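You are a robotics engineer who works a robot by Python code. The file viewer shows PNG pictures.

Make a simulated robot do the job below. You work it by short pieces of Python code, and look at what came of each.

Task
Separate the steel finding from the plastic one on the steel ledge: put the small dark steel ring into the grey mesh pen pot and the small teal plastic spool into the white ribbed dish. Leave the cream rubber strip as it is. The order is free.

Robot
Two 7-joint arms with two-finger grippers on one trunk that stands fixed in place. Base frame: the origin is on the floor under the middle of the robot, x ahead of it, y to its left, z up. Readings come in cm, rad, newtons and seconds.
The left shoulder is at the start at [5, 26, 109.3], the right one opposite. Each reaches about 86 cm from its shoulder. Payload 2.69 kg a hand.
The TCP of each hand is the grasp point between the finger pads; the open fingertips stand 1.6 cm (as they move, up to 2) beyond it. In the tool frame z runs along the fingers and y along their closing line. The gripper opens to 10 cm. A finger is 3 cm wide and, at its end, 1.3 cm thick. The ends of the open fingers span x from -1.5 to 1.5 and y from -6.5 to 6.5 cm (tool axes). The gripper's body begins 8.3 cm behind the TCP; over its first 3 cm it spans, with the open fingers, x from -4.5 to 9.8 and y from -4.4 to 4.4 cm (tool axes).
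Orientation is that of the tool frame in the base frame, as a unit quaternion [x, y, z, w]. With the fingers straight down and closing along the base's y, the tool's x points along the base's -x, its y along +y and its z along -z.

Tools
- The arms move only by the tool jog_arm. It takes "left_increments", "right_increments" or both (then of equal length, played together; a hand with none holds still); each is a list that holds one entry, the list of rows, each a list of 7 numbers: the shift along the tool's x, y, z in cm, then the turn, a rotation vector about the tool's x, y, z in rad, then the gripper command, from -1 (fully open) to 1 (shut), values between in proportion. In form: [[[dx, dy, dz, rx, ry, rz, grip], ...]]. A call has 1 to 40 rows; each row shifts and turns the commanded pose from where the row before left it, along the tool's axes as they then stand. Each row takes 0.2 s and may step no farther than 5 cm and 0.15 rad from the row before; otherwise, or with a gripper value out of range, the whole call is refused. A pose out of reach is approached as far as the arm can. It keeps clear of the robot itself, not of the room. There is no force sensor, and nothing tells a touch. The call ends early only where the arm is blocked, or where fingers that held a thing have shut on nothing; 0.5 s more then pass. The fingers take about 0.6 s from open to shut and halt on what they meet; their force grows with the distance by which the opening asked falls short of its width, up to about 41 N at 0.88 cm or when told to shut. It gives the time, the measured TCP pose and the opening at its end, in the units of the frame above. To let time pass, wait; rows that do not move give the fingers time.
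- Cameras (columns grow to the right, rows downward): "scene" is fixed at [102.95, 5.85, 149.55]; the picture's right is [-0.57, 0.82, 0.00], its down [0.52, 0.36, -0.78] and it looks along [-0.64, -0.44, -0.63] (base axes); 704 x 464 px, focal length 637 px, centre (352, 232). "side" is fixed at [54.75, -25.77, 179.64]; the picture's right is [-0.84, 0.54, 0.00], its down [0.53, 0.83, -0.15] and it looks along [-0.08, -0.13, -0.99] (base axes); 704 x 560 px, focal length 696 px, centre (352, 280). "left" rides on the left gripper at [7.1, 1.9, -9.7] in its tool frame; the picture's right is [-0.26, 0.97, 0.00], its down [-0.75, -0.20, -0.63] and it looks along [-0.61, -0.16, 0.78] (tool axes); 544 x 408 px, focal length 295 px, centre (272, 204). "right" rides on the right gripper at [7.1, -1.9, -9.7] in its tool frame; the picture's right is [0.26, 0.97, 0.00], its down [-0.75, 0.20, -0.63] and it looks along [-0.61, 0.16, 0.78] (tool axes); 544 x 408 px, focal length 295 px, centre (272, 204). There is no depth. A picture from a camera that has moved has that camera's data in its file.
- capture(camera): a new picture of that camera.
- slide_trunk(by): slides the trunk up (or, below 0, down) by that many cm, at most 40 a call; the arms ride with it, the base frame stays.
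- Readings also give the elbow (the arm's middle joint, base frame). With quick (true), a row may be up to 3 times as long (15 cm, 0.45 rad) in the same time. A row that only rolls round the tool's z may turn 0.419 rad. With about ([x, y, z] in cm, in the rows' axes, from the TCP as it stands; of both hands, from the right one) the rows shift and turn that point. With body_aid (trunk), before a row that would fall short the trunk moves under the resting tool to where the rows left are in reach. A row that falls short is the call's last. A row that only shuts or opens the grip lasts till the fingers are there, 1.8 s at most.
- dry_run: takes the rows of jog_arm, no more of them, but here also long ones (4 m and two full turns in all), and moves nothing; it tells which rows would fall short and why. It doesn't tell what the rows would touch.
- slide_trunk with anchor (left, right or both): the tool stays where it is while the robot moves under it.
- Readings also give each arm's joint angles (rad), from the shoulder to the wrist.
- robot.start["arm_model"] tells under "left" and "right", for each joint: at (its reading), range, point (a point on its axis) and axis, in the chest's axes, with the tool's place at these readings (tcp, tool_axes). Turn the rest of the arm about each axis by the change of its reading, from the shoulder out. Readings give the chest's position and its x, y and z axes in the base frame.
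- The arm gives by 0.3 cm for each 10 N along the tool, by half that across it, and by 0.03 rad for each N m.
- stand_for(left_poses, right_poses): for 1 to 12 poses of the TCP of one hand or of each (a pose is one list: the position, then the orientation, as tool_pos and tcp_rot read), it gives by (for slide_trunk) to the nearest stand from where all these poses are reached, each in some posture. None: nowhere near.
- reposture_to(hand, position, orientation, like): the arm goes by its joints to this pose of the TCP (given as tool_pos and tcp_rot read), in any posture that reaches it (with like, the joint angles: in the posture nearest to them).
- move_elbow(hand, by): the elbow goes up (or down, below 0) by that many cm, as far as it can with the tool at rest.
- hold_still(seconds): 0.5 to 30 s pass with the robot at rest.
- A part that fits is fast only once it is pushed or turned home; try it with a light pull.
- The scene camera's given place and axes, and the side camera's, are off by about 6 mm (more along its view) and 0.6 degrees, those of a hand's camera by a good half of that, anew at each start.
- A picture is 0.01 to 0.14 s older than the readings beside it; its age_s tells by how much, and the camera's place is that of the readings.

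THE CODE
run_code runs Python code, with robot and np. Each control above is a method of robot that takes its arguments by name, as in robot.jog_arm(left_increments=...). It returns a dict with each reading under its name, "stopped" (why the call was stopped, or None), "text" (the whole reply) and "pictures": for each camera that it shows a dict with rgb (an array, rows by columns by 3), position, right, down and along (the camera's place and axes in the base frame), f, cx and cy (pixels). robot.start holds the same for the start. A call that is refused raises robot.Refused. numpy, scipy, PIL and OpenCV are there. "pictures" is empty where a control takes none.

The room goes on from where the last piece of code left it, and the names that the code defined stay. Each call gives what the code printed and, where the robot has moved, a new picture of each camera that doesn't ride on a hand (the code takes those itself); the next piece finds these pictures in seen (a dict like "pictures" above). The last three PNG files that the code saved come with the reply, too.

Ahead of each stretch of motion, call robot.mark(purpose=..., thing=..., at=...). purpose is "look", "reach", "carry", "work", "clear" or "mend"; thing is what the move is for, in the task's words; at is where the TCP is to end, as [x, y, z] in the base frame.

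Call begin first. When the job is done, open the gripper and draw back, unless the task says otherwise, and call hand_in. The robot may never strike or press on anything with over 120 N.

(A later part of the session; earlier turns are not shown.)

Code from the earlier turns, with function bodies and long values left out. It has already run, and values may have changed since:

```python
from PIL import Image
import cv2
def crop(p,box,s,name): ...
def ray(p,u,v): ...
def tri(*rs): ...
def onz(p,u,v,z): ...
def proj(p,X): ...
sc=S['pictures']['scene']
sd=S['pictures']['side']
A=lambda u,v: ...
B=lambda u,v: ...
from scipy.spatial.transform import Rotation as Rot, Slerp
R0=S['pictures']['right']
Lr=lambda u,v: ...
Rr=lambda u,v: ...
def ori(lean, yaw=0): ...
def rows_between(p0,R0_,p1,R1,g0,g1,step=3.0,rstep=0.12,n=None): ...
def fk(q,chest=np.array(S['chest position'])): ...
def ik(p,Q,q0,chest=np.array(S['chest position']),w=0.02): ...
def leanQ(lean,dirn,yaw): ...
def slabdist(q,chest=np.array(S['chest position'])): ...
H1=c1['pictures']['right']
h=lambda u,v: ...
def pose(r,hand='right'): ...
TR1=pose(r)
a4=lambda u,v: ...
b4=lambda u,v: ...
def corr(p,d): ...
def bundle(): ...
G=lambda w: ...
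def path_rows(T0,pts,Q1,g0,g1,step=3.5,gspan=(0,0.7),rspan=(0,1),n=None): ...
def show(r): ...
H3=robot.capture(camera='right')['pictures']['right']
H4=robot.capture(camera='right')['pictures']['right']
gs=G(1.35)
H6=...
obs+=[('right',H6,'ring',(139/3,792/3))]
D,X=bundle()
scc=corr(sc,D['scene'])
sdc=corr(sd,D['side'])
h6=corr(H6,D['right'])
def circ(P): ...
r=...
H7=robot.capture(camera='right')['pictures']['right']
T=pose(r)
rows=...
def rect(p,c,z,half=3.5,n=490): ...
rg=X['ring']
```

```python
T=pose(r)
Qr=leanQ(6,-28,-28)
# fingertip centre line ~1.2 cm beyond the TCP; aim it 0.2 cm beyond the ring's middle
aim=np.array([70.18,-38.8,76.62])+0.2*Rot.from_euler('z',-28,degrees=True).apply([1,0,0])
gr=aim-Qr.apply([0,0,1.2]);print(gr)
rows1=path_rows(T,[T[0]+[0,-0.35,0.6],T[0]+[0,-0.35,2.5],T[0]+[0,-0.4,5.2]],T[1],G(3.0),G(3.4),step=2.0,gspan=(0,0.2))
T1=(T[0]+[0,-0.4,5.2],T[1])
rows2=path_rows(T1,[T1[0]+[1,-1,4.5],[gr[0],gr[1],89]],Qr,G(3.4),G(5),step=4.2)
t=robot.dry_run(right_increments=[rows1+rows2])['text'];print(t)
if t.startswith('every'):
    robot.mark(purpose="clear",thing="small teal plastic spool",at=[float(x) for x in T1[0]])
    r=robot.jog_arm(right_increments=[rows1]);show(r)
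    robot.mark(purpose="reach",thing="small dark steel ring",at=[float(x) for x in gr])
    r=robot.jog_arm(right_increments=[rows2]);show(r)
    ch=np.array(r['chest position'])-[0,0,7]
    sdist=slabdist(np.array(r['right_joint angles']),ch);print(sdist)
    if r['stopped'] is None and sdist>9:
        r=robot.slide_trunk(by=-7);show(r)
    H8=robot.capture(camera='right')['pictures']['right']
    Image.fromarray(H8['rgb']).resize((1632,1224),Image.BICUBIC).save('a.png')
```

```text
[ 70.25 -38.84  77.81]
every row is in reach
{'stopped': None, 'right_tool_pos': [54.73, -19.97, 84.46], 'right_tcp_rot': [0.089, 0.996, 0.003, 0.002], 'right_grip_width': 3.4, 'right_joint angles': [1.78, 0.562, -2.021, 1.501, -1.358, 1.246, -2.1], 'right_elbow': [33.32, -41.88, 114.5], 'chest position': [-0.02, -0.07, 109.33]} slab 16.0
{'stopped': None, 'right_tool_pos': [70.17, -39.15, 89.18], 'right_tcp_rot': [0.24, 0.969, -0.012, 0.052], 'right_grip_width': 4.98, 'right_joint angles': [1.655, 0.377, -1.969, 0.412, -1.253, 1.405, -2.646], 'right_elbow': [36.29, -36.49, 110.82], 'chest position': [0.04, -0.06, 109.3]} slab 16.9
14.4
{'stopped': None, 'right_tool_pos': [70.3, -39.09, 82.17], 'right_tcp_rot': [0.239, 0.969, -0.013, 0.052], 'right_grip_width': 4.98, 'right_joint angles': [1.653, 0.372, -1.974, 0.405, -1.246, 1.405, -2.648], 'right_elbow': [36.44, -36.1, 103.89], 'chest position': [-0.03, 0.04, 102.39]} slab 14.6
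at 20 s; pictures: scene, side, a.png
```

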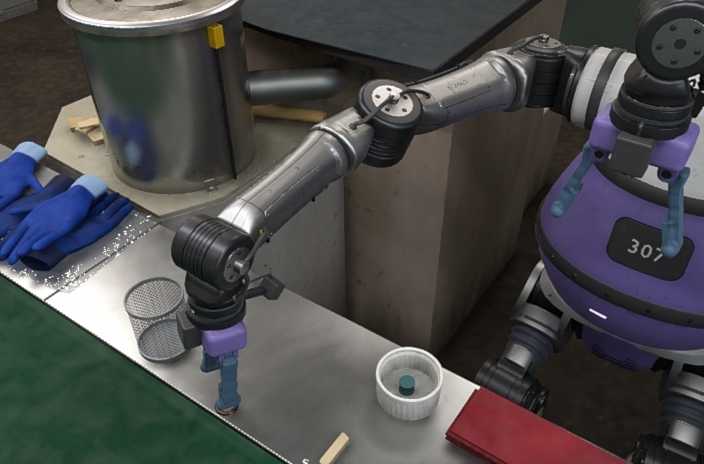

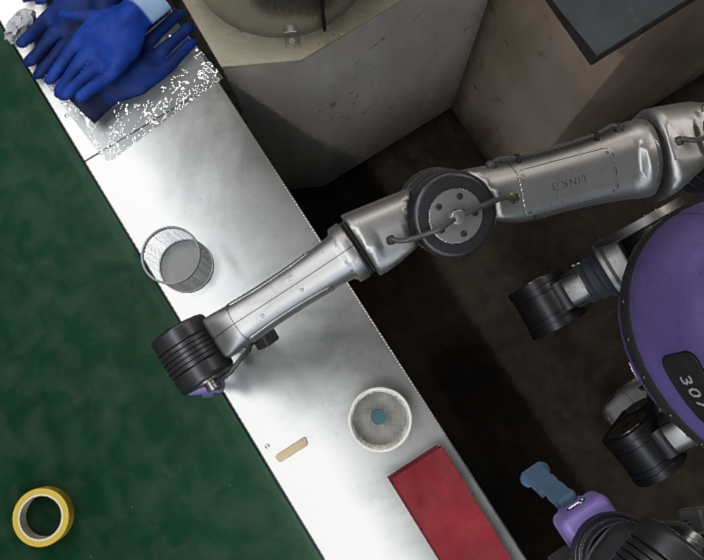

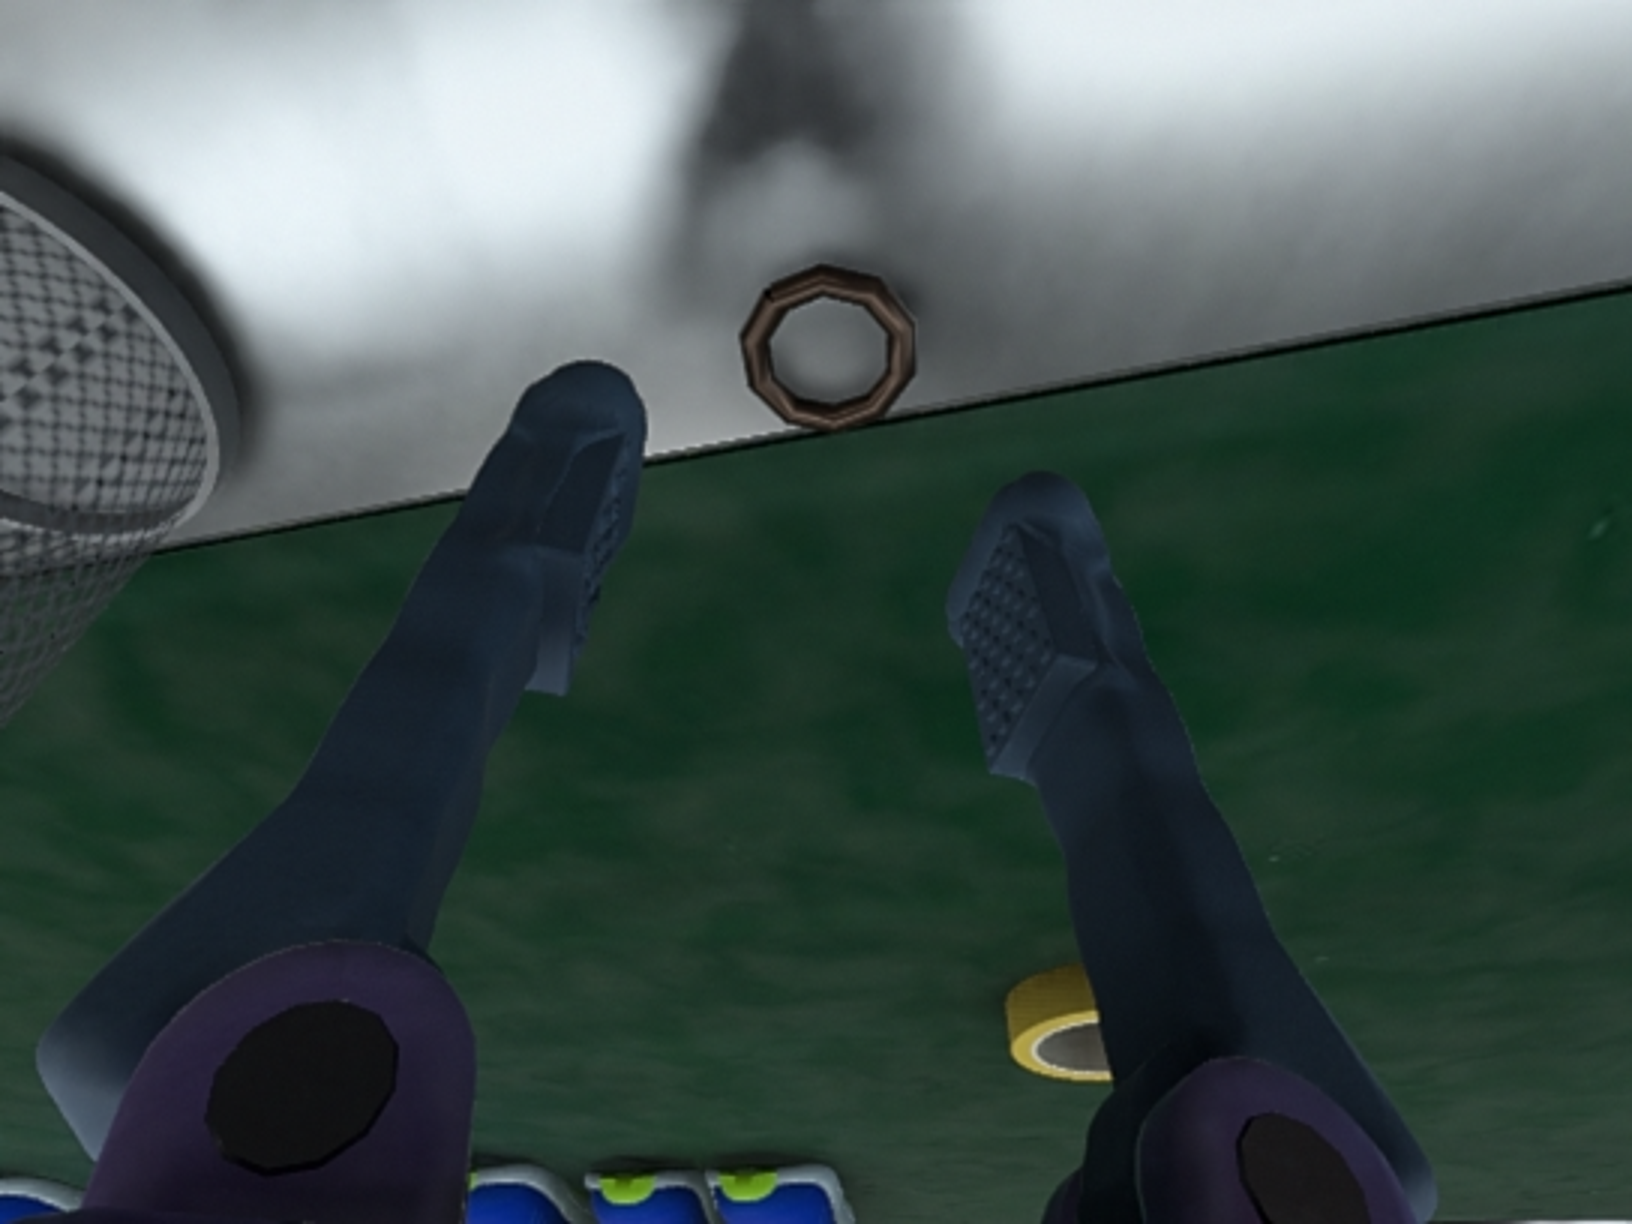

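```python
h8=corr(H8,D['right'])
V=np.array([onz(h8,u/3,v/3,76.2) for u,v in [(823,264),(881,277),(915,321),(914,374),(883,418),(834,432),(786,421),(749,385),(739,337),(766,289)]])
c,rad=circ(V);print(c,rad)
an=np.degrees(np.arctan2(V[:,1]-c[1],V[:,0]-c[0]));print(an,an%36)
obs+=[('right',H8,'ring',tuple(proj(h8,[c[0],c[1],76.2])))]
D,X=bundle();h8=corr(H8,D['right'])
Image.fromarray(rect(h8,X['ring'],76.2)).save('a.png')
print(onz(h8,700/3,447/3,75.93),onz(h8,1000/3,393/3,75.93))
T=pose(r);print(T[1].as_matrix().round(4).tolist())
```

```text
[ 70.32 -38.85] 1.68
[ 171.67  136.5   100.9    63.48   25.29   -9.14  -42.84  -79.24 -113.67
 -150.33] [27.67 28.5  28.9  27.48 25.29 26.86 29.16 28.76 30.33 29.67]
scene [-0.61  0.3   0.87] [-0.22 -0.31  0.31]
side [-0.03 -0.01 -0.22] [-0.31 -0.33 -0.02]
right [0.05 0.08 0.17] [-0.07  0.25  0.11]
left [-0.53  0.18 -0.2 ] [-0.1  -0.3  -0.07]
tip [0.82 5.78 0.8 ] rms 0.7011004169078294 max 2.122963472587216 57
dish [ 54.69 -19.61  80.38] [0.07 0.06 0.19]
pot [ 66.98 -54.1   85.46] [0.06 0.08 0.18]
potb [ 66.98 -54.07  76.63] [0.06 0.06 0.17]
ring [ 70.23 -38.85  76.28] [0.06 0.05 0.16]
spool [ 50.93 -44.38  77.7 ] [0.06 0.06 0.18]
spool2 [ 50.87 -48.    77.61] [0.06 0.05 0.17]
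strip [ 65.38 -22.55  77.15] [0.07 0.06 0.17]
tape [102.59 -33.87  77.73] [0.15 0.09 0.23]
[ 71.96 -41.96  75.93] [ 71.97 -35.83  75.93]
[[-0.8802, 0.465, 0.0947], [0.4623, 0.8853, -0.0501], [-0.1071, -0.0003, -0.9942]]
at 20 s; pictures: a.png
```

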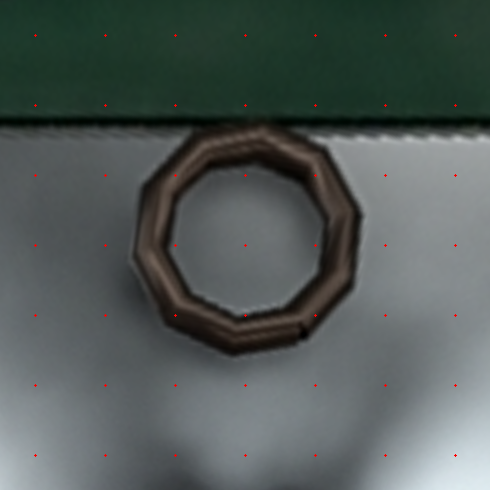

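```python
T=pose(r)
for yaw in (-10,-12,-14,-16):
    Qr=leanQ(5.5,yaw,yaw)
    aim=np.array([70.25,-38.85,76.62])+0.15*Rot.from_euler('z',yaw,degrees=True).apply([1,0,0])
    gr=aim-Qr.apply([0,0,1.2])
    rows=path_rows(T,[gr+[0,0,2.5],gr],Qr,G(5),G(4.6),step=1.0,rspan=(0,0.75))
    t=robot.dry_run(right_increments=[rows])['text'];print(yaw,gr,len(rows),t)
    if t.startswith('every'): break
if t.startswith('every'):
    robot.mark(purpose="reach",thing="small dark steel ring",at=[float(x) for x in gr])
    r=robot.jog_arm(right_increments=[rows]);show(r)
    print(pose(r)[1].as_matrix().round(4).tolist())
    H9=robot.capture(camera='right')['pictures']['right']
    crop(H9,(150,90,400,300),5,'a.png')
    sc9=robot.capture(camera='scene')['pictures']['scene'];crop(sc9,(175,330,285,450),9,'b.png')
```

```text
-10 [ 70.28 -38.86  77.81] 7 every row is in reach
{'stopped': None, 'right_tool_pos': [70.12, -38.84, 77.95], 'right_tcp_rot': [0.088, 0.995, -0.004, 0.046], 'right_grip_width': 4.71, 'right_joint angles': [1.576, 0.368, -1.939, 0.379, -1.243, 1.349, -2.976], 'right_elbow': [36.54, -36.39, 101.92], 'chest position': [-0.05, 0.05, 102.39]} slab 14.5
[[-0.9803, 0.1755, 0.0908], [0.1748, 0.9845, -0.0161], [-0.0923, 0.0001, -0.9957]]
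at 21 s; pictures: scene, side, a.png, b.png
```

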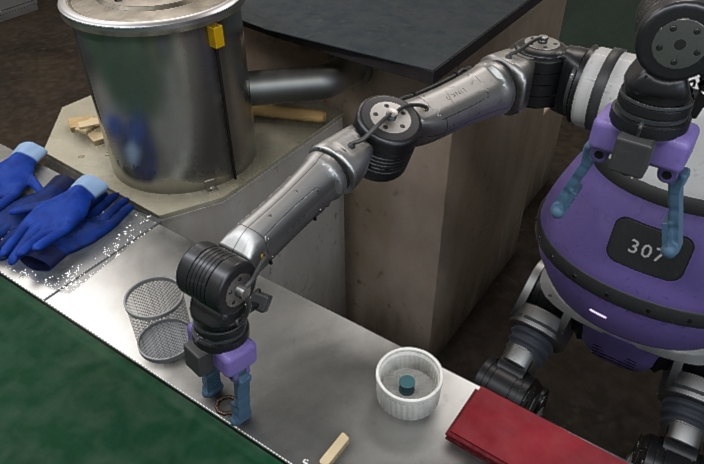

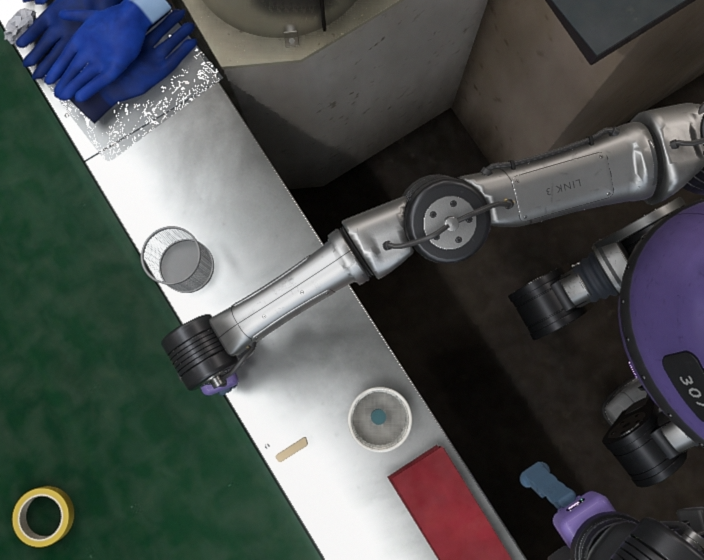

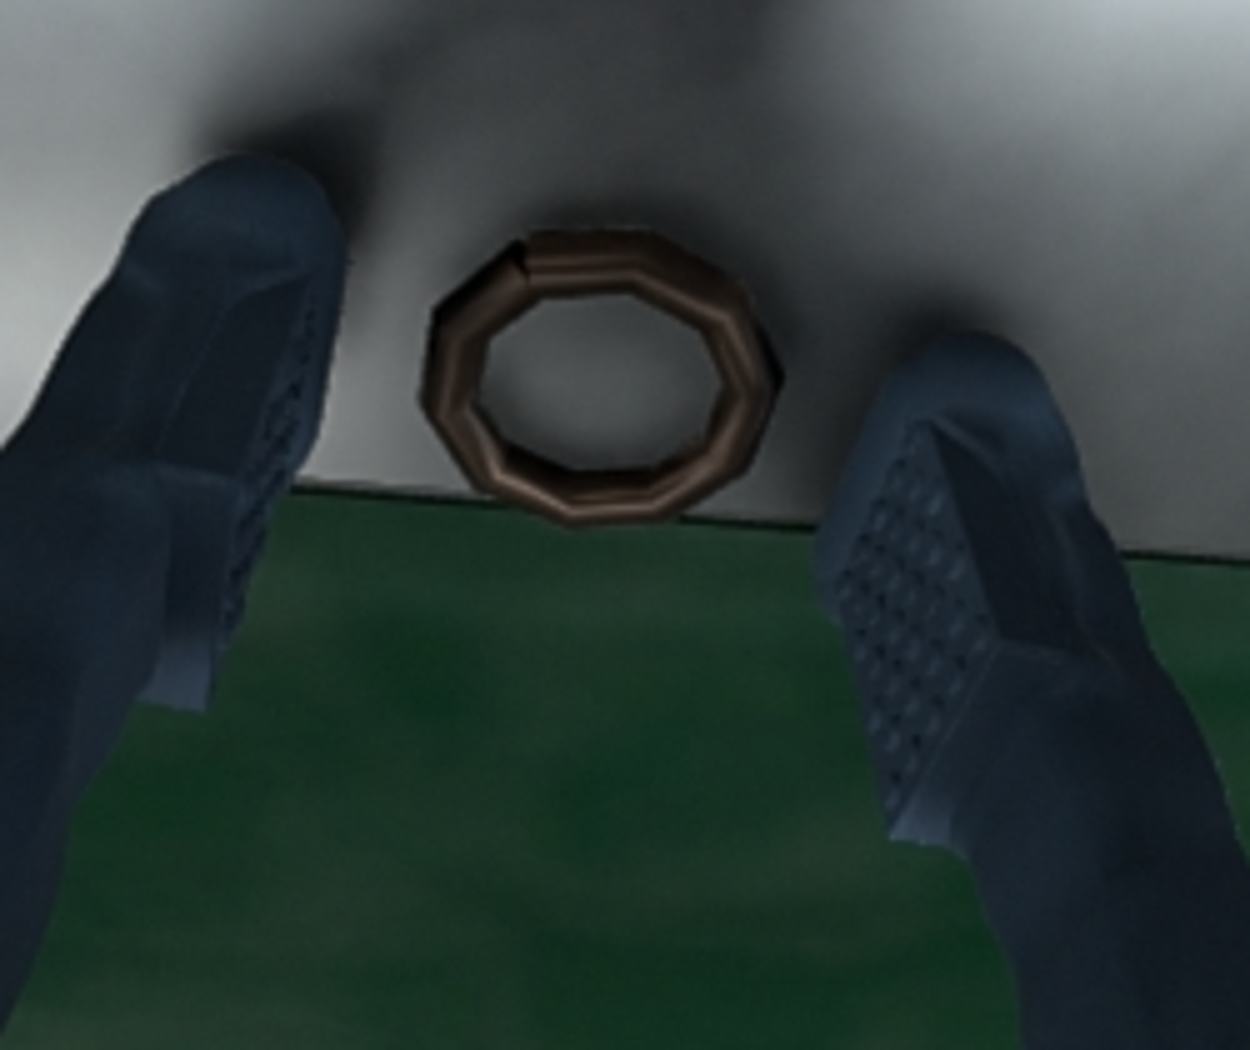

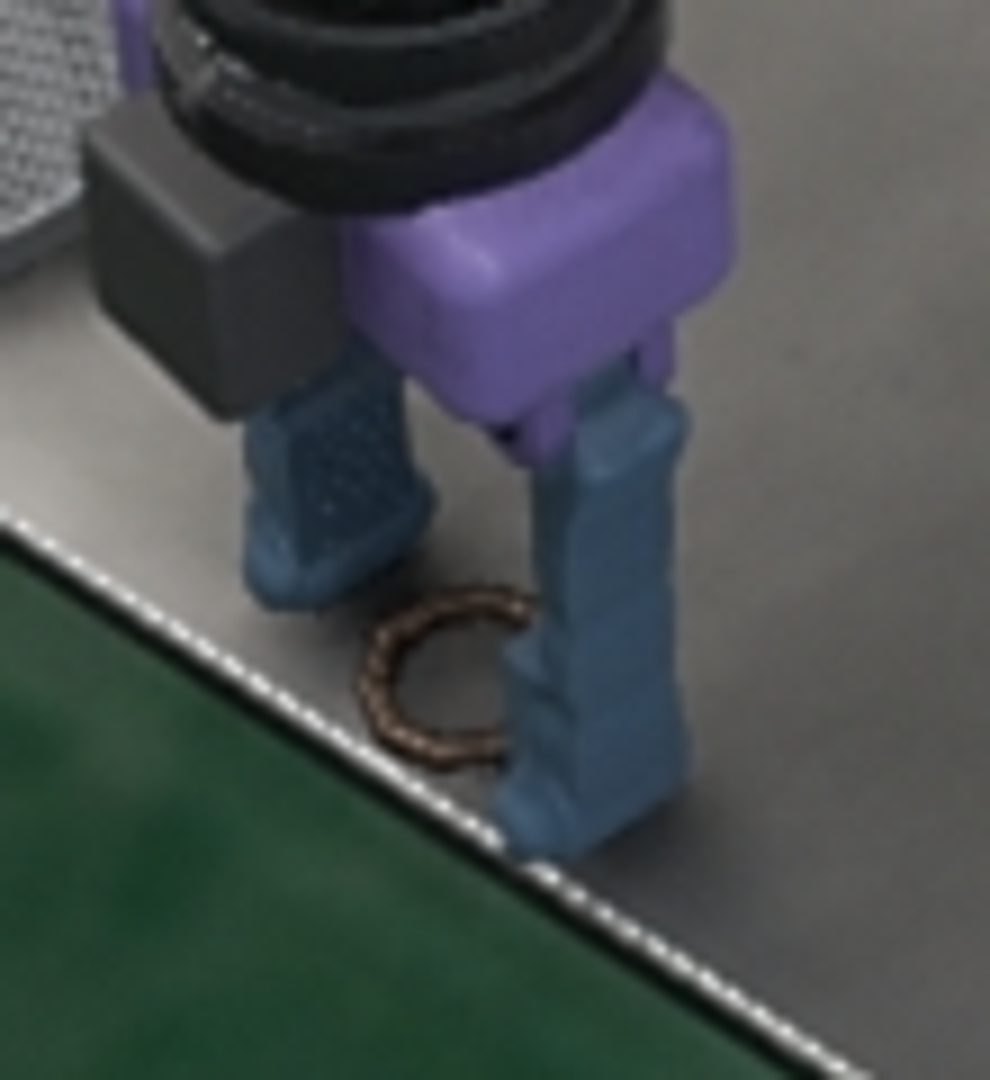

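```python
robot.mark(purpose="reach",thing="small dark steel ring",at=[70.15,-38.84,77.9])
gq=G(2.6)
r=robot.jog_arm(right_increments=[[[0,0,0.08,0,0,0,G(3.9)],[0,0,0,0,0,0,gq]]]);show(r)
H10=robot.capture(camera='right')['pictures']['right']
crop(H10,(150,90,400,300),5,'a.png')
sc10=robot.capture(camera='scene')['pictures']['scene'];crop(sc10,(175,330,285,450),9,'b.png')
```

```text
{'stopped': None, 'right_tool_pos': [70.05, -38.86, 77.99], 'right_tcp_rot': [0.088, 0.995, -0.005, 0.05], 'right_grip_width': 2.86, 'right_joint angles': [1.58, 0.377, -1.939, 0.394, -1.244, 1.344, -2.969], 'right_elbow': [36.24, -36.43, 101.68], 'chest position': [-0.08, 0.06, 102.39]} slab 14.5
at 22 s; pictures: scene, side, a.png, b.png
```

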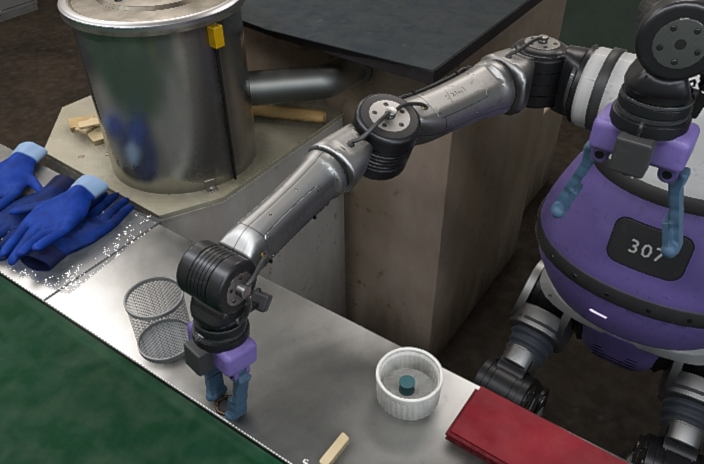

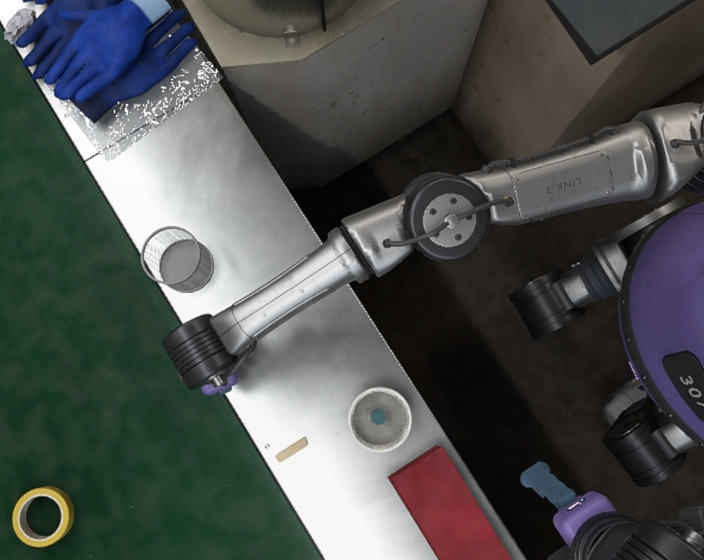

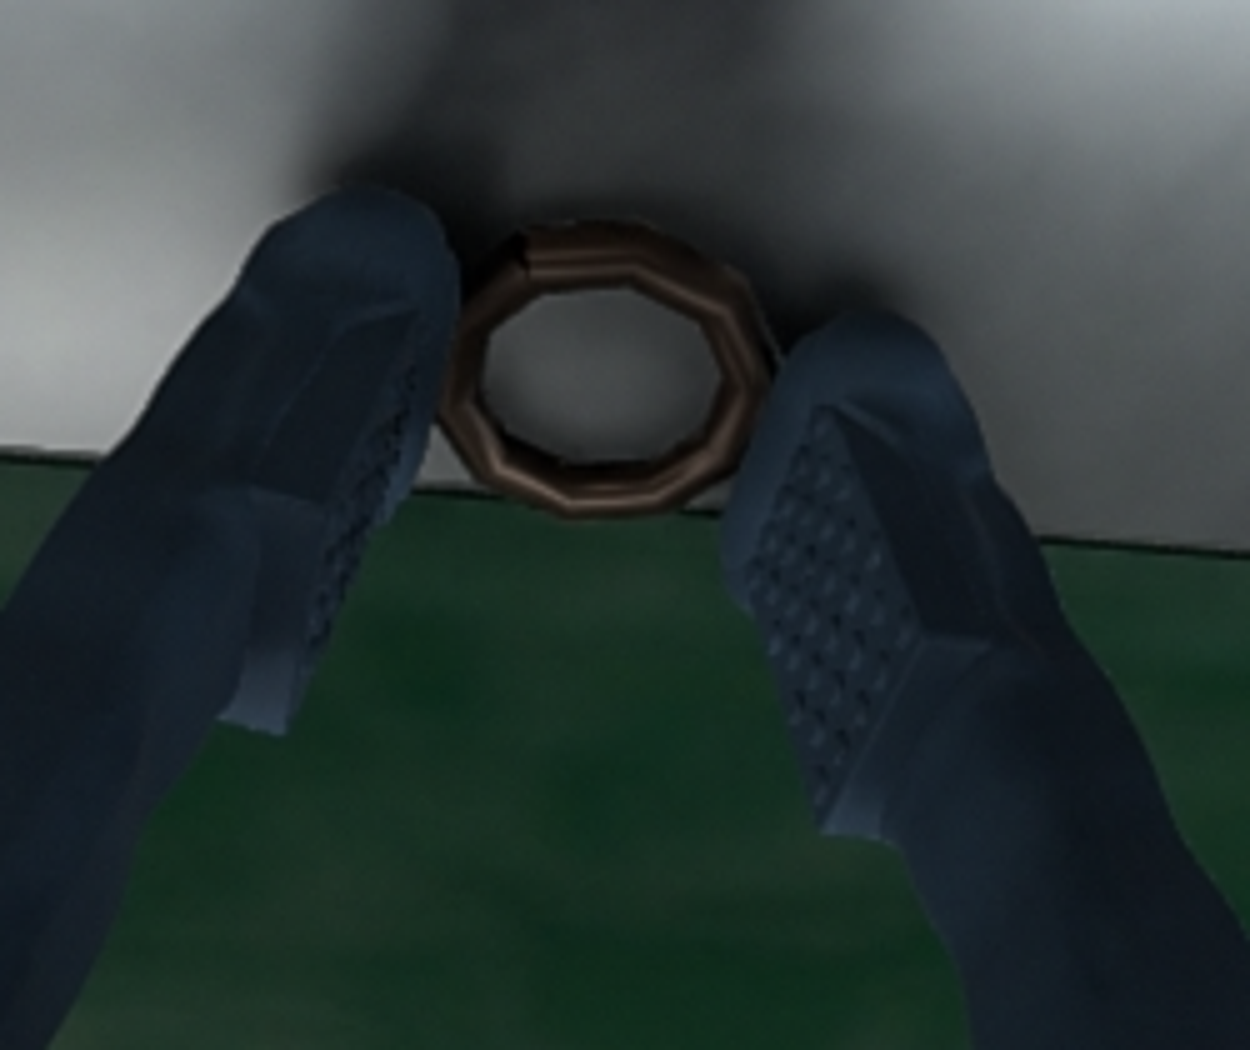

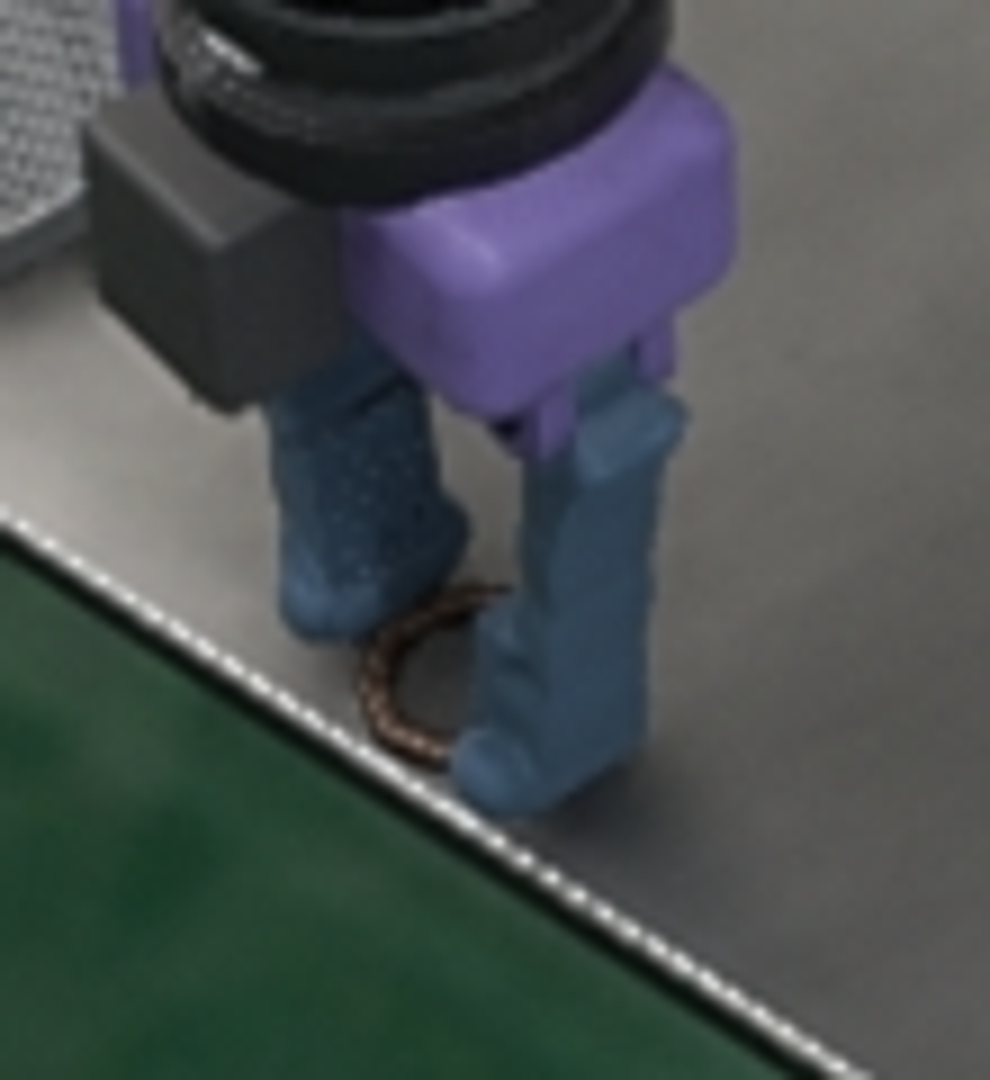

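```python
T=pose(r)
rows=path_rows(T,[T[0]+[0,0,1.2],T[0]+[-2.2,-0.3,2.0]],leanQ(6,-12,-12),gq,gq,step=1.2)
t=robot.dry_run(right_increments=[rows])['text'];print(t)
if t.startswith('every'):
    robot.mark(purpose="carry",thing="small dark steel ring",at=[67.0,-54.1,85.0])
    r=robot.jog_arm(right_increments=[rows]);show(r)
    H11=robot.capture(camera='right')['pictures']['right']
    crop(H11,(150,90,400,300),5,'a.png')
    sc11=robot.capture(camera='scene')['pictures']['scene'];crop(sc11,(175,320,285,440),9,'b.png')
```

```text
every row is in reach
{'stopped': 'stopped in row 3 (right hand): the held thing left the tool; the commanded pose is now the measured one', 'right_tool_pos': [69.2, -39.02, 79.17], 'right_tcp_rot': [0.099, 0.994, -0.005, 0.046], 'right_grip_width': 2.56, 'right_joint angles': [1.627, 0.452, -1.953, 0.55, -1.262, 1.342, -2.875], 'right_elbow': [35.64, -39.03, 103.31], 'chest position': [0.01, 0.04, 102.38]} slab 13.8
at 23 s; pictures: scene, side, a.png, b.png
```

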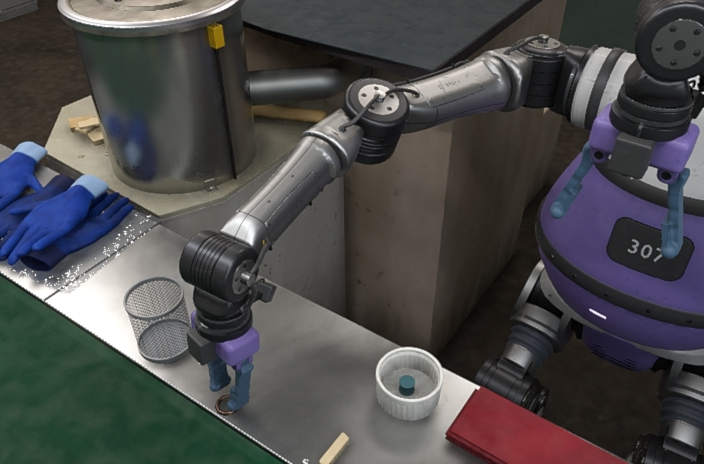

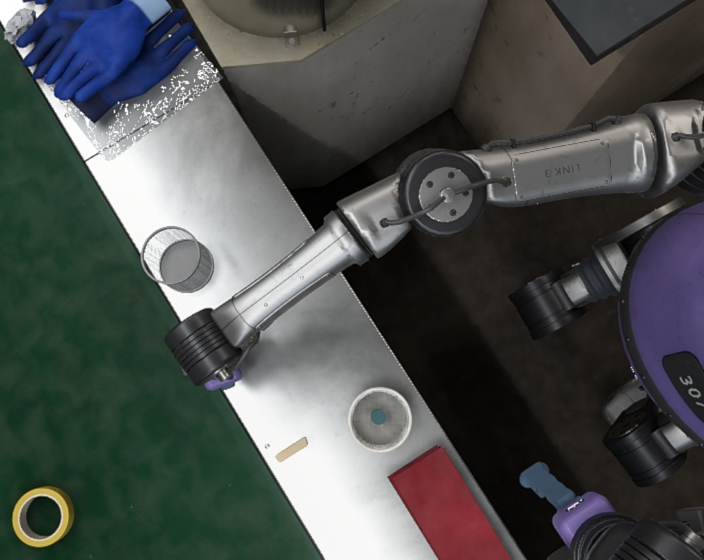

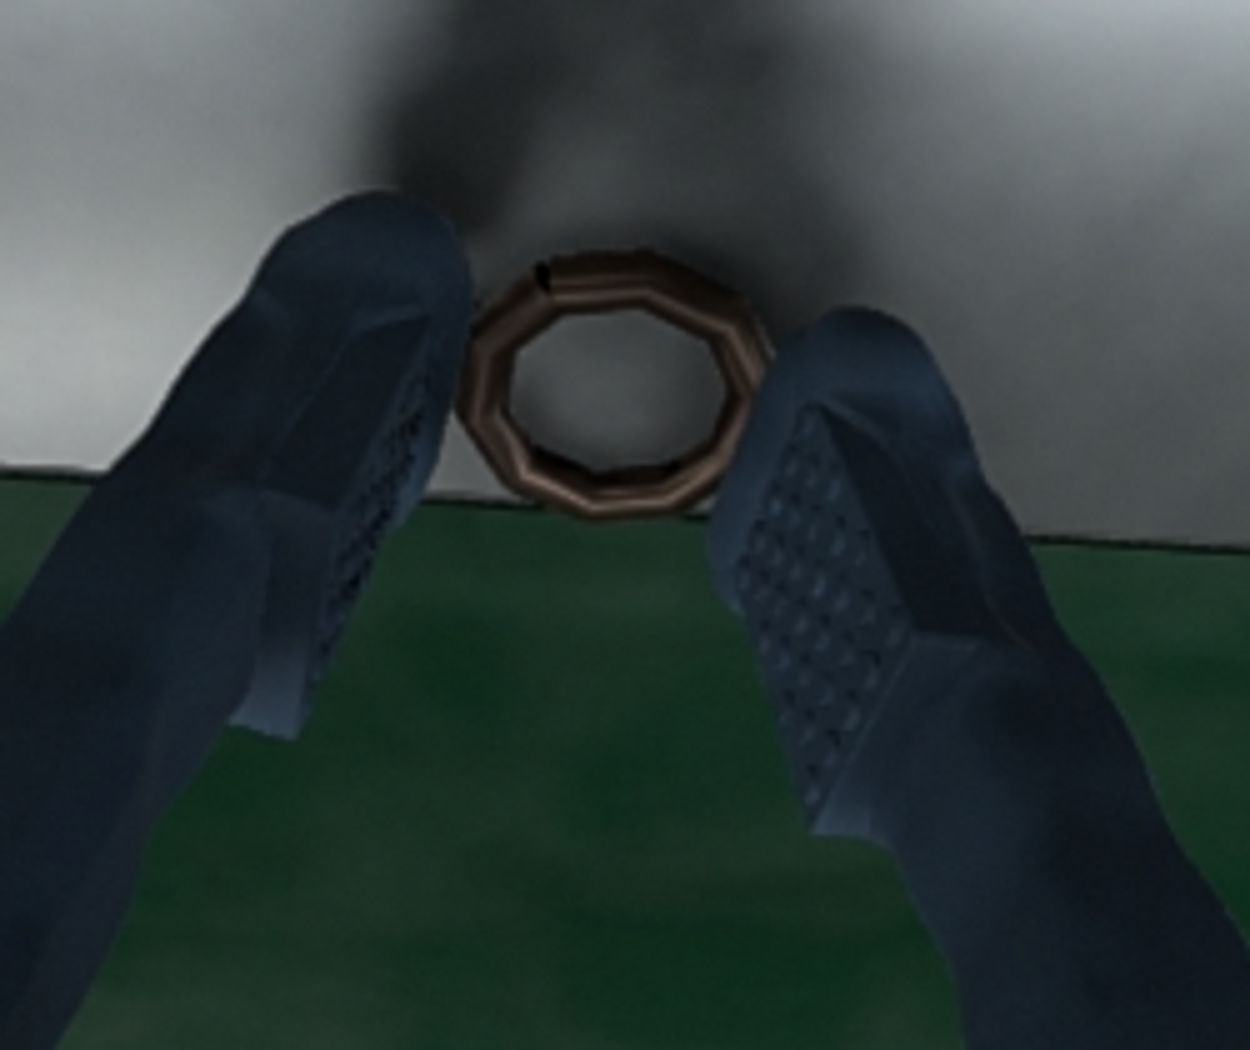

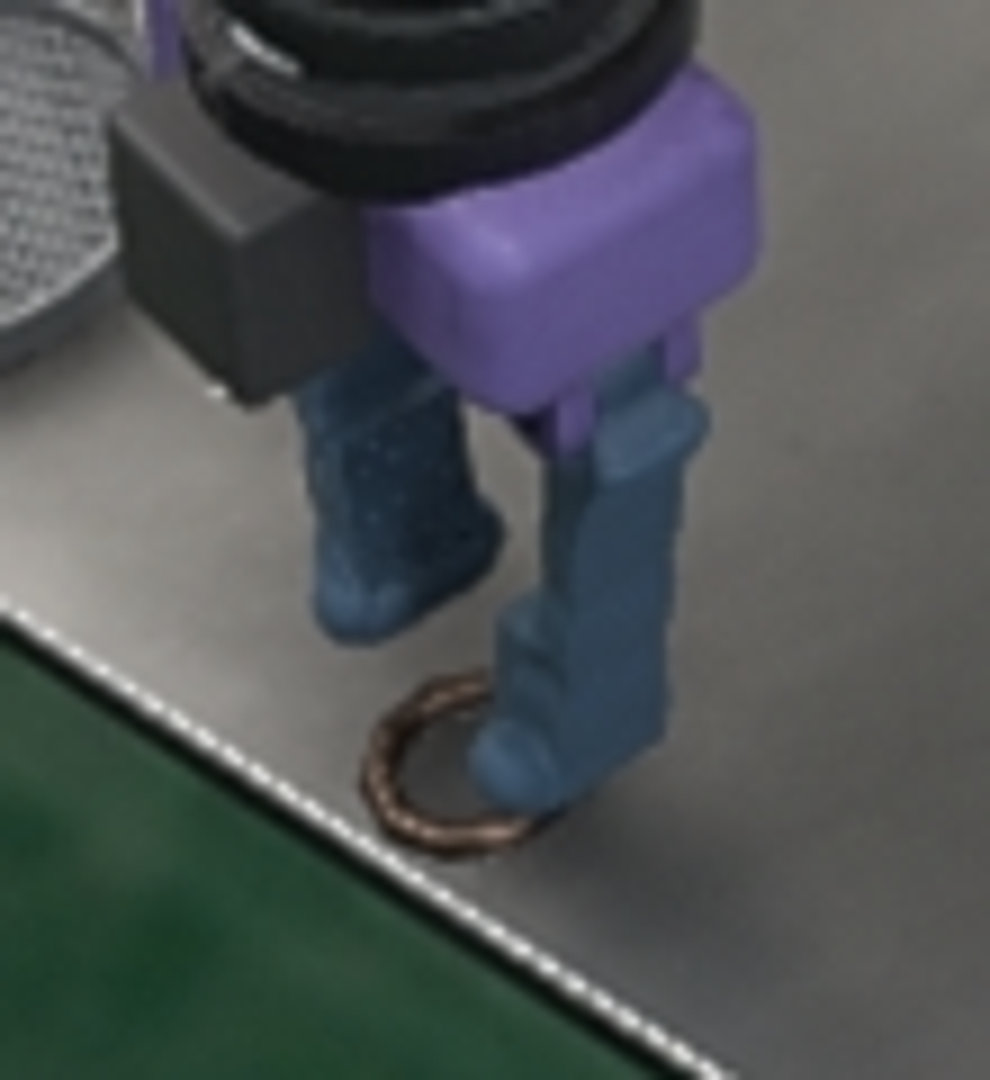

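```python
for n,H in (('H9',H9),('H10',H10),('H11',H11)): print(n,H['position'].tolist(),H['along'].tolist(),H['age_s'])
def camT(H):
    B0=np.c_[H1['right'],H1['down'],H1['along']];Bt=TR1[1].as_matrix().T@B0;ot=TR1[1].inv().apply(H1['position']-TR1[0])
    Rm=np.c_[H['right'],H['down'],H['along']]@Bt.T
    return H['position']-Rm@ot,Rot.from_matrix(Rm)
for H in (H9,H10,H11): print(camT(H)[0])
# outer finger edges against the green belt
for n,H in (('H9',H9),('H10',H10),('H11',H11)):
    im=H['rgb'].astype(float);g=(im[...,2]-im[...,1])
    ws=[]
    for v in range(225,232):
        row=g[v,150:400];lo_=np.median(row[:8]);m=row>lo_*0.4
        idx=np.where(m)[0];ws.append(idx[-1]-idx[0])
    print(n,np.mean(ws))
def gam(p,box,s,name,g=0.5):
    q=dict(p,rgb=(255*(p['rgb']/255.)**g).astype('u1'));crop(q,box,s,name)
gam(H10,(190,115,360,230),8,'a.png')
gam(H1,(0,0,544,140),3,'b.png',0.4)
gam(R0,(0,40,544,260),3,'c.png',0.4)
```

```text
H9 [61.9, -39.32, 87.15] [0.697, 0.039, -0.716] 0.034
H10 [61.94, -39.32, 87.21] [0.701, 0.04, -0.7121] 0.033
H11 [60.81, -39.26, 88.15] [0.6951, 0.0269, -0.7184] 0.046
[ 70.22 -38.87  78.13]
[ 70.31 -38.86  78.23]
[ 69.1  -38.96  79.1 ]
H9 234.0
H10 221.14285714285714
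H11 219.85714285714286
at 23 s; pictures: a.png, b.png, c.png
```

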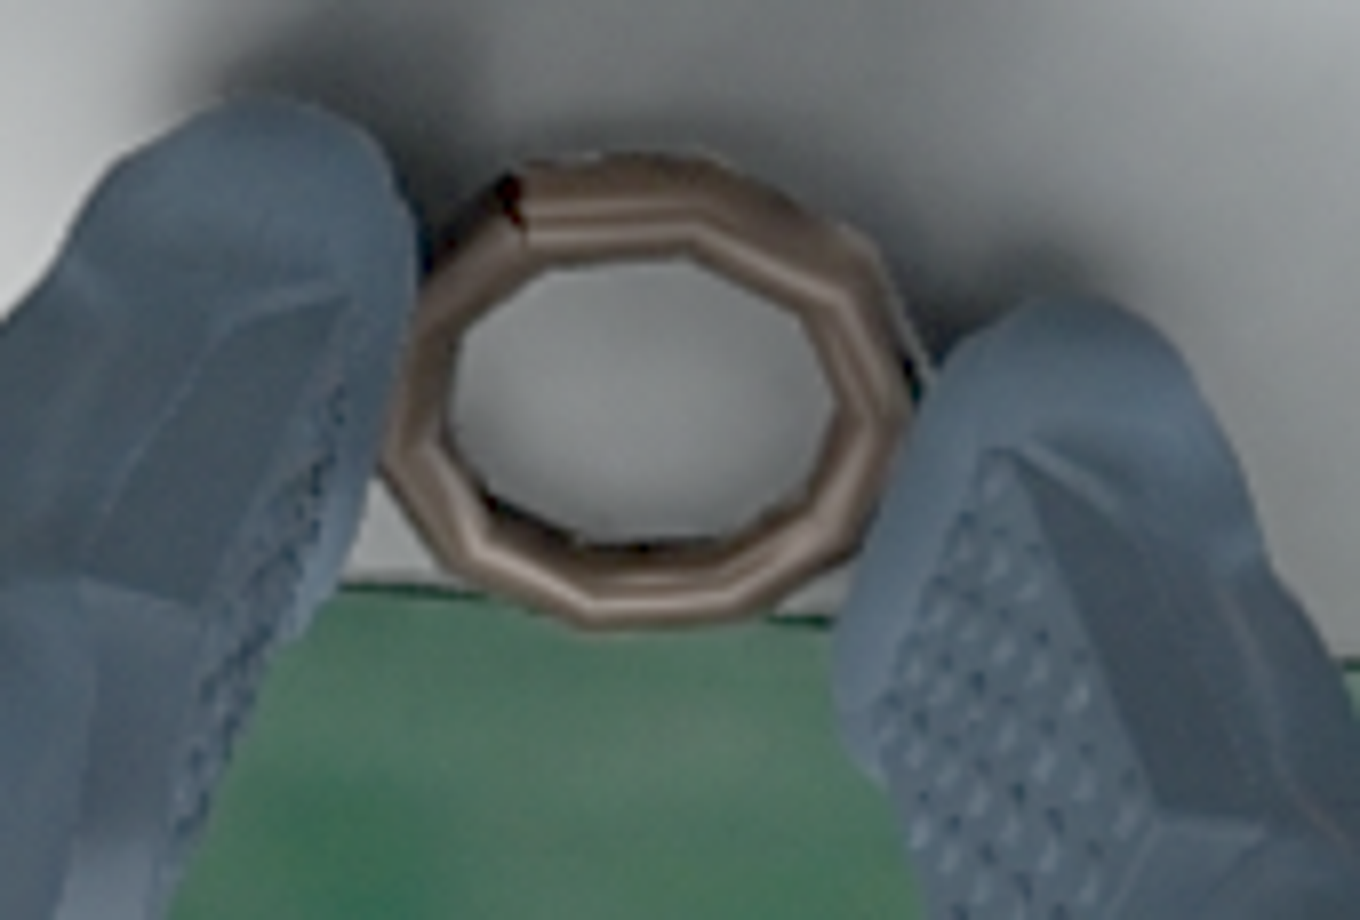

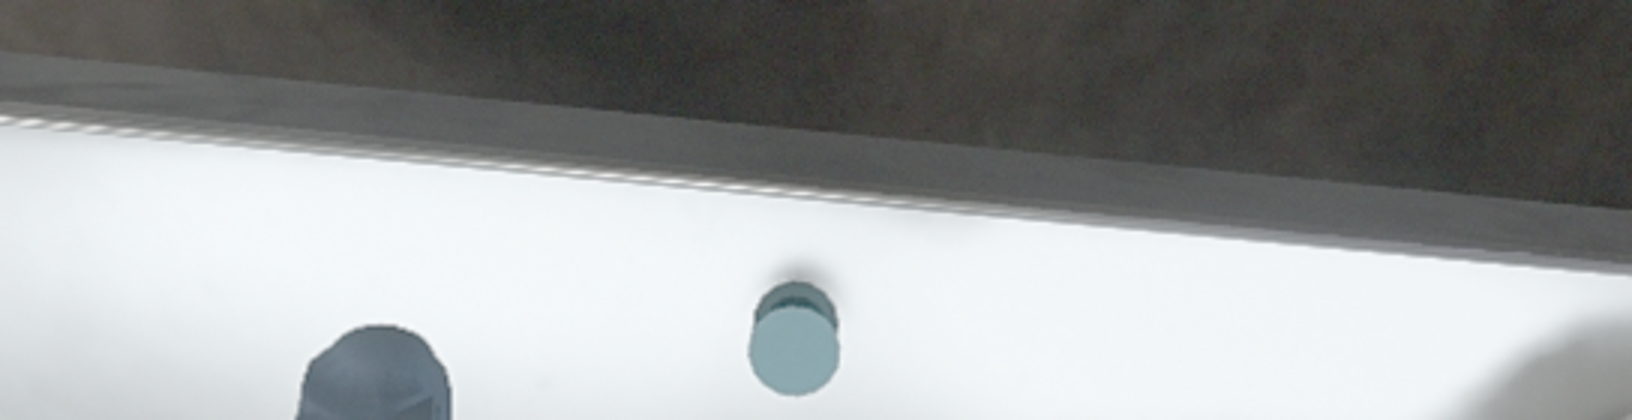

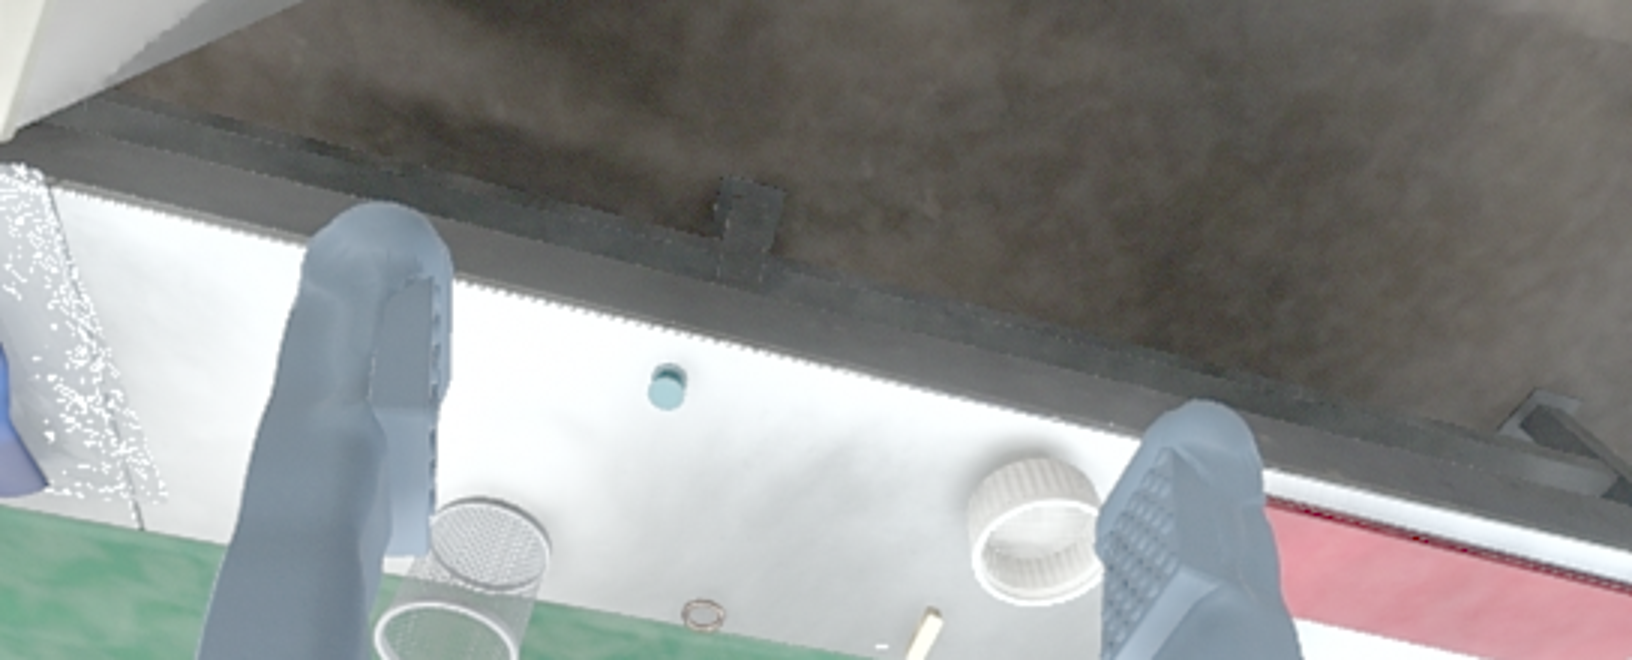

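```python
h4=corr(H4,D['right']);h3=corr(H3,D['right'])
for H in (h3,h4):
    print([onz(H,u,v,75.93) for u,v in ([(100,175/3),(450,280/3)] if H is h3 else [(100,265/3),(450,360/3)])])
Image.fromarray(np.hstack([(255*(rect(p,[48,-40],75.93)/255.)**0.6).astype('u1') for p in (h4,corr(sd,D['side']),corr(sc,D['scene']))])).save('a.png')
def sim(q,chest,seq,n=8,verbose=True):
    p,Q,_=fk(q,chest);out=[]
    for nm,p1,Q1,dz in seq:
        sl=Slerp([0,1],Rot.concatenate([Q,Q1]));ds=[];es=[]
        for t in np.linspace(0,1,n+1)[1:]:
            ch=chest+[0,0,dz*t];q,e=ik(p+(np.array(p1)-p)*t,sl(t),q,ch);ds.append(slabdist(q,ch));es.append(e)
        chest=ch;p=np.array(p1,float);Q=Q1
        if verbose: print(nm,q,fk(q,chest)[2][3],'slab',min(ds),'err',round(max(es),2))
    return q
qn=np.array(r['right_joint angles']);chn=np.array(r['chest position'])
for dz in (7,14,20):
  for y in (-39,-32):
    print('--',dz,y)
    sim(qn,chn,[('drag',[64,-38,78],ori(0,-54),0),('trunk',[62,-38,78],ori(0,-90),dz),('edge',[48,y,78],ori(0,-90),0),('scoop',[46,y,77],leanQ(60,0,-90),0),('up',[52,y-3,88],leanQ(40,0,-80),0),('pot',[67,-54,91],leanQ(13,-24,-60),0)])
```

```text
[array([ 47.93, -56.46,  75.93]), array([ 48.11, -38.97,  75.93])]
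[array([ 47.96, -54.92,  75.93]), array([ 47.95, -40.55,  75.93])]
-- 7 -39
drag [ 1.7   0.6  -2.03  0.9  -1.24  1.34 -1.97] [ 33.06 -43.24 105.09] slab 12.3 err 0.0
trunk [ 1.62  0.63 -2.1   0.98 -1.24  1.19 -1.3 ] [ 32.62 -44.13 109.79] slab 12.4 err 0.0
edge [ 1.8   1.03 -2.22  1.69 -1.5   1.12 -0.98] [ 23.02 -53.51 112.41] slab 11.6 err 0.0
scoop [-0.39  0.68  0.09  2.14 -2.86  0.7  -1.12] [ -2.76 -46.79  84.92] slab 0.0 err 0.0
up [ 0.24  1.03 -0.11  2.02 -2.3   1.3  -1.29] [ 11.08 -54.07  93.09] slab 0.0 err 0.0
pot [ 1.35  0.61 -0.64  0.58 -2.41  1.59 -2.32] [ 32.42 -43.87 104.83] slab 1.4 err 0.0
-- 7 -32
drag [ 1.7   0.6  -2.03  0.9  -1.24  1.34 -1.97] [ 33.06 -43.24 105.09] slab 12.3 err 0.0
trunk [ 1.62  0.63 -2.1   0.98 -1.24  1.19 -1.3 ] [ 32.62 -44.13 109.79] slab 12.4 err 0.0
edge [ 1.8   0.9  -2.22  1.75 -1.5   1.09 -0.78] [ 26.56 -50.72 113.27] slab 13.0 err 0.0
scoop [-0.24 -0.09  0.26  2.21 -2.86  0.95 -1.9 ] [ -0.87 -23.4   76.95] slab 2.1 err 1.04
up [ 0.31  0.48  0.02  2.11 -2.69  1.68 -1.52] [ 15.89 -41.3   82.19] slab 8.9 err 0.49
pot [ 1.3   0.54 -0.35  0.58 -2.67  1.63 -2.39] [ 33.13 -42.38 103.67] slab 8.3 err 0.0
-- 14 -39
drag [ 1.7   0.6  -2.03  0.9  -1.24  1.34 -1.97] [ 33.06 -43.24 105.09] slab 12.3 err 0.0
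trunk [ 1.47  0.57 -2.09  0.84 -1.23  1.09 -1.36] [ 33.51 -42.27 112.58] slab 12.7 err 0.0
edge [ 1.66  0.96 -2.26  1.59 -1.52  0.95 -0.97] [ 25.25 -52.09 116.91] slab 17.4 err 0.0
scoop [-0.37  0.51  0.07  1.96 -2.86  0.54 -1.31] [ -3.61 -42.22  88.92] slab 0.0 err 0.0
up [ 0.1   0.86 -0.06  1.96 -2.45  1.22 -1.4 ] [  9.24 -50.93  95.13] slab 0.0 err 0.0
pot [ 1.22  0.58 -0.55  0.55 -2.47  1.47 -2.34] [ 32.12 -43.13 108.43] slab 1.6 err 0.0
-- 14 -32
drag [ 1.7   0.6  -2.03  0.9  -1.24  1.34 -1.97] [ 33.06 -43.24 105.09] slab 12.3 err 0.0
trunk [ 1.47  0.57 -2.09  0.84 -1.23  1.09 -1.36] [ 33.51 -42.27 112.58] slab 12.7 err 0.0
edge [ 1.66  0.83 -2.26  1.65 -1.56  0.94 -0.77] [ 28.5  -49.21 117.25] slab 18.4 err 0.0
scoop [-0.17 -0.38  0.49  2.03 -2.69  0.85 -2.4 ] [  1.47 -14.44  85.6 ] slab 6.5 err 1.22
up [ 0.17  0.58 -0.07  2.05 -2.69  1.42 -1.43] [ 11.55 -43.78  89.32] slab 3.7 err 0.47
pot [ 1.21  0.55 -0.41  0.55 -2.59  1.49 -2.37] [ 32.37 -42.47 107.91] slab 3.9 err 0.0
-- 20 -39
drag [ 1.7   0.6  -2.03  0.9  -1.24  1.34 -1.97] [ 33.06 -43.24 105.09] slab 12.3 err 0.0
trunk [ 1.32  0.47 -2.06  0.64 -1.2   1.04 -1.45] [ 34.02 -39.47 114.09] slab 12.9 err 0.0
edge [ 1.52  0.88 -2.27  1.47 -1.52  0.83 -0.99] [ 27.11 -50.42 119.97] slab 22.1 err 0.0
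scoop [-0.34  0.45  0.03  1.78 -2.86  0.38 -1.4 ] [ -3.13 -40.23  93.69] slab 0.0 err 0.0
up [ 0.04  0.78 -0.08  1.87 -2.54  1.09 -1.45] [  7.91 -48.97  98.82] slab 0.0 err 0.0
pot [ 1.18  0.53 -0.52  0.41 -2.5   1.33 -2.38] [ 32.54 -41.67 113.02] slab 1.7 err 0.0
-- 20 -32
drag [ 1.7   0.6  -2.03  0.9  -1.24  1.34 -1.97] [ 33.06 -43.24 105.09] slab 12.3 err 0.0
trunk [ 1.32  0.47 -2.06  0.64 -1.2   1.04 -1.45] [ 34.02 -39.47 114.09] slab 12.9 err 0.0
edge [ 1.53  0.75 -2.29  1.54 -1.58  0.83 -0.78] [ 30.05 -47.43 120.12] slab 22.6 err 0.0
scoop [-0.3  -0.06  0.23  1.84 -2.72  0.54 -2.06] [ -2.72 -24.29  90.28] slab 0.0 err 1.24
up [ 0.07  0.5  -0.07  1.95 -2.77  1.27 -1.5 ] [  9.14 -41.62  93.56] slab 2.6 err 0.4
pot [ 1.17  0.5  -0.37  0.41 -2.63  1.35 -2.41] [ 32.7  -41.16 112.65] slab 2.7 err 0.0
at 23 s; pictures: a.png
```

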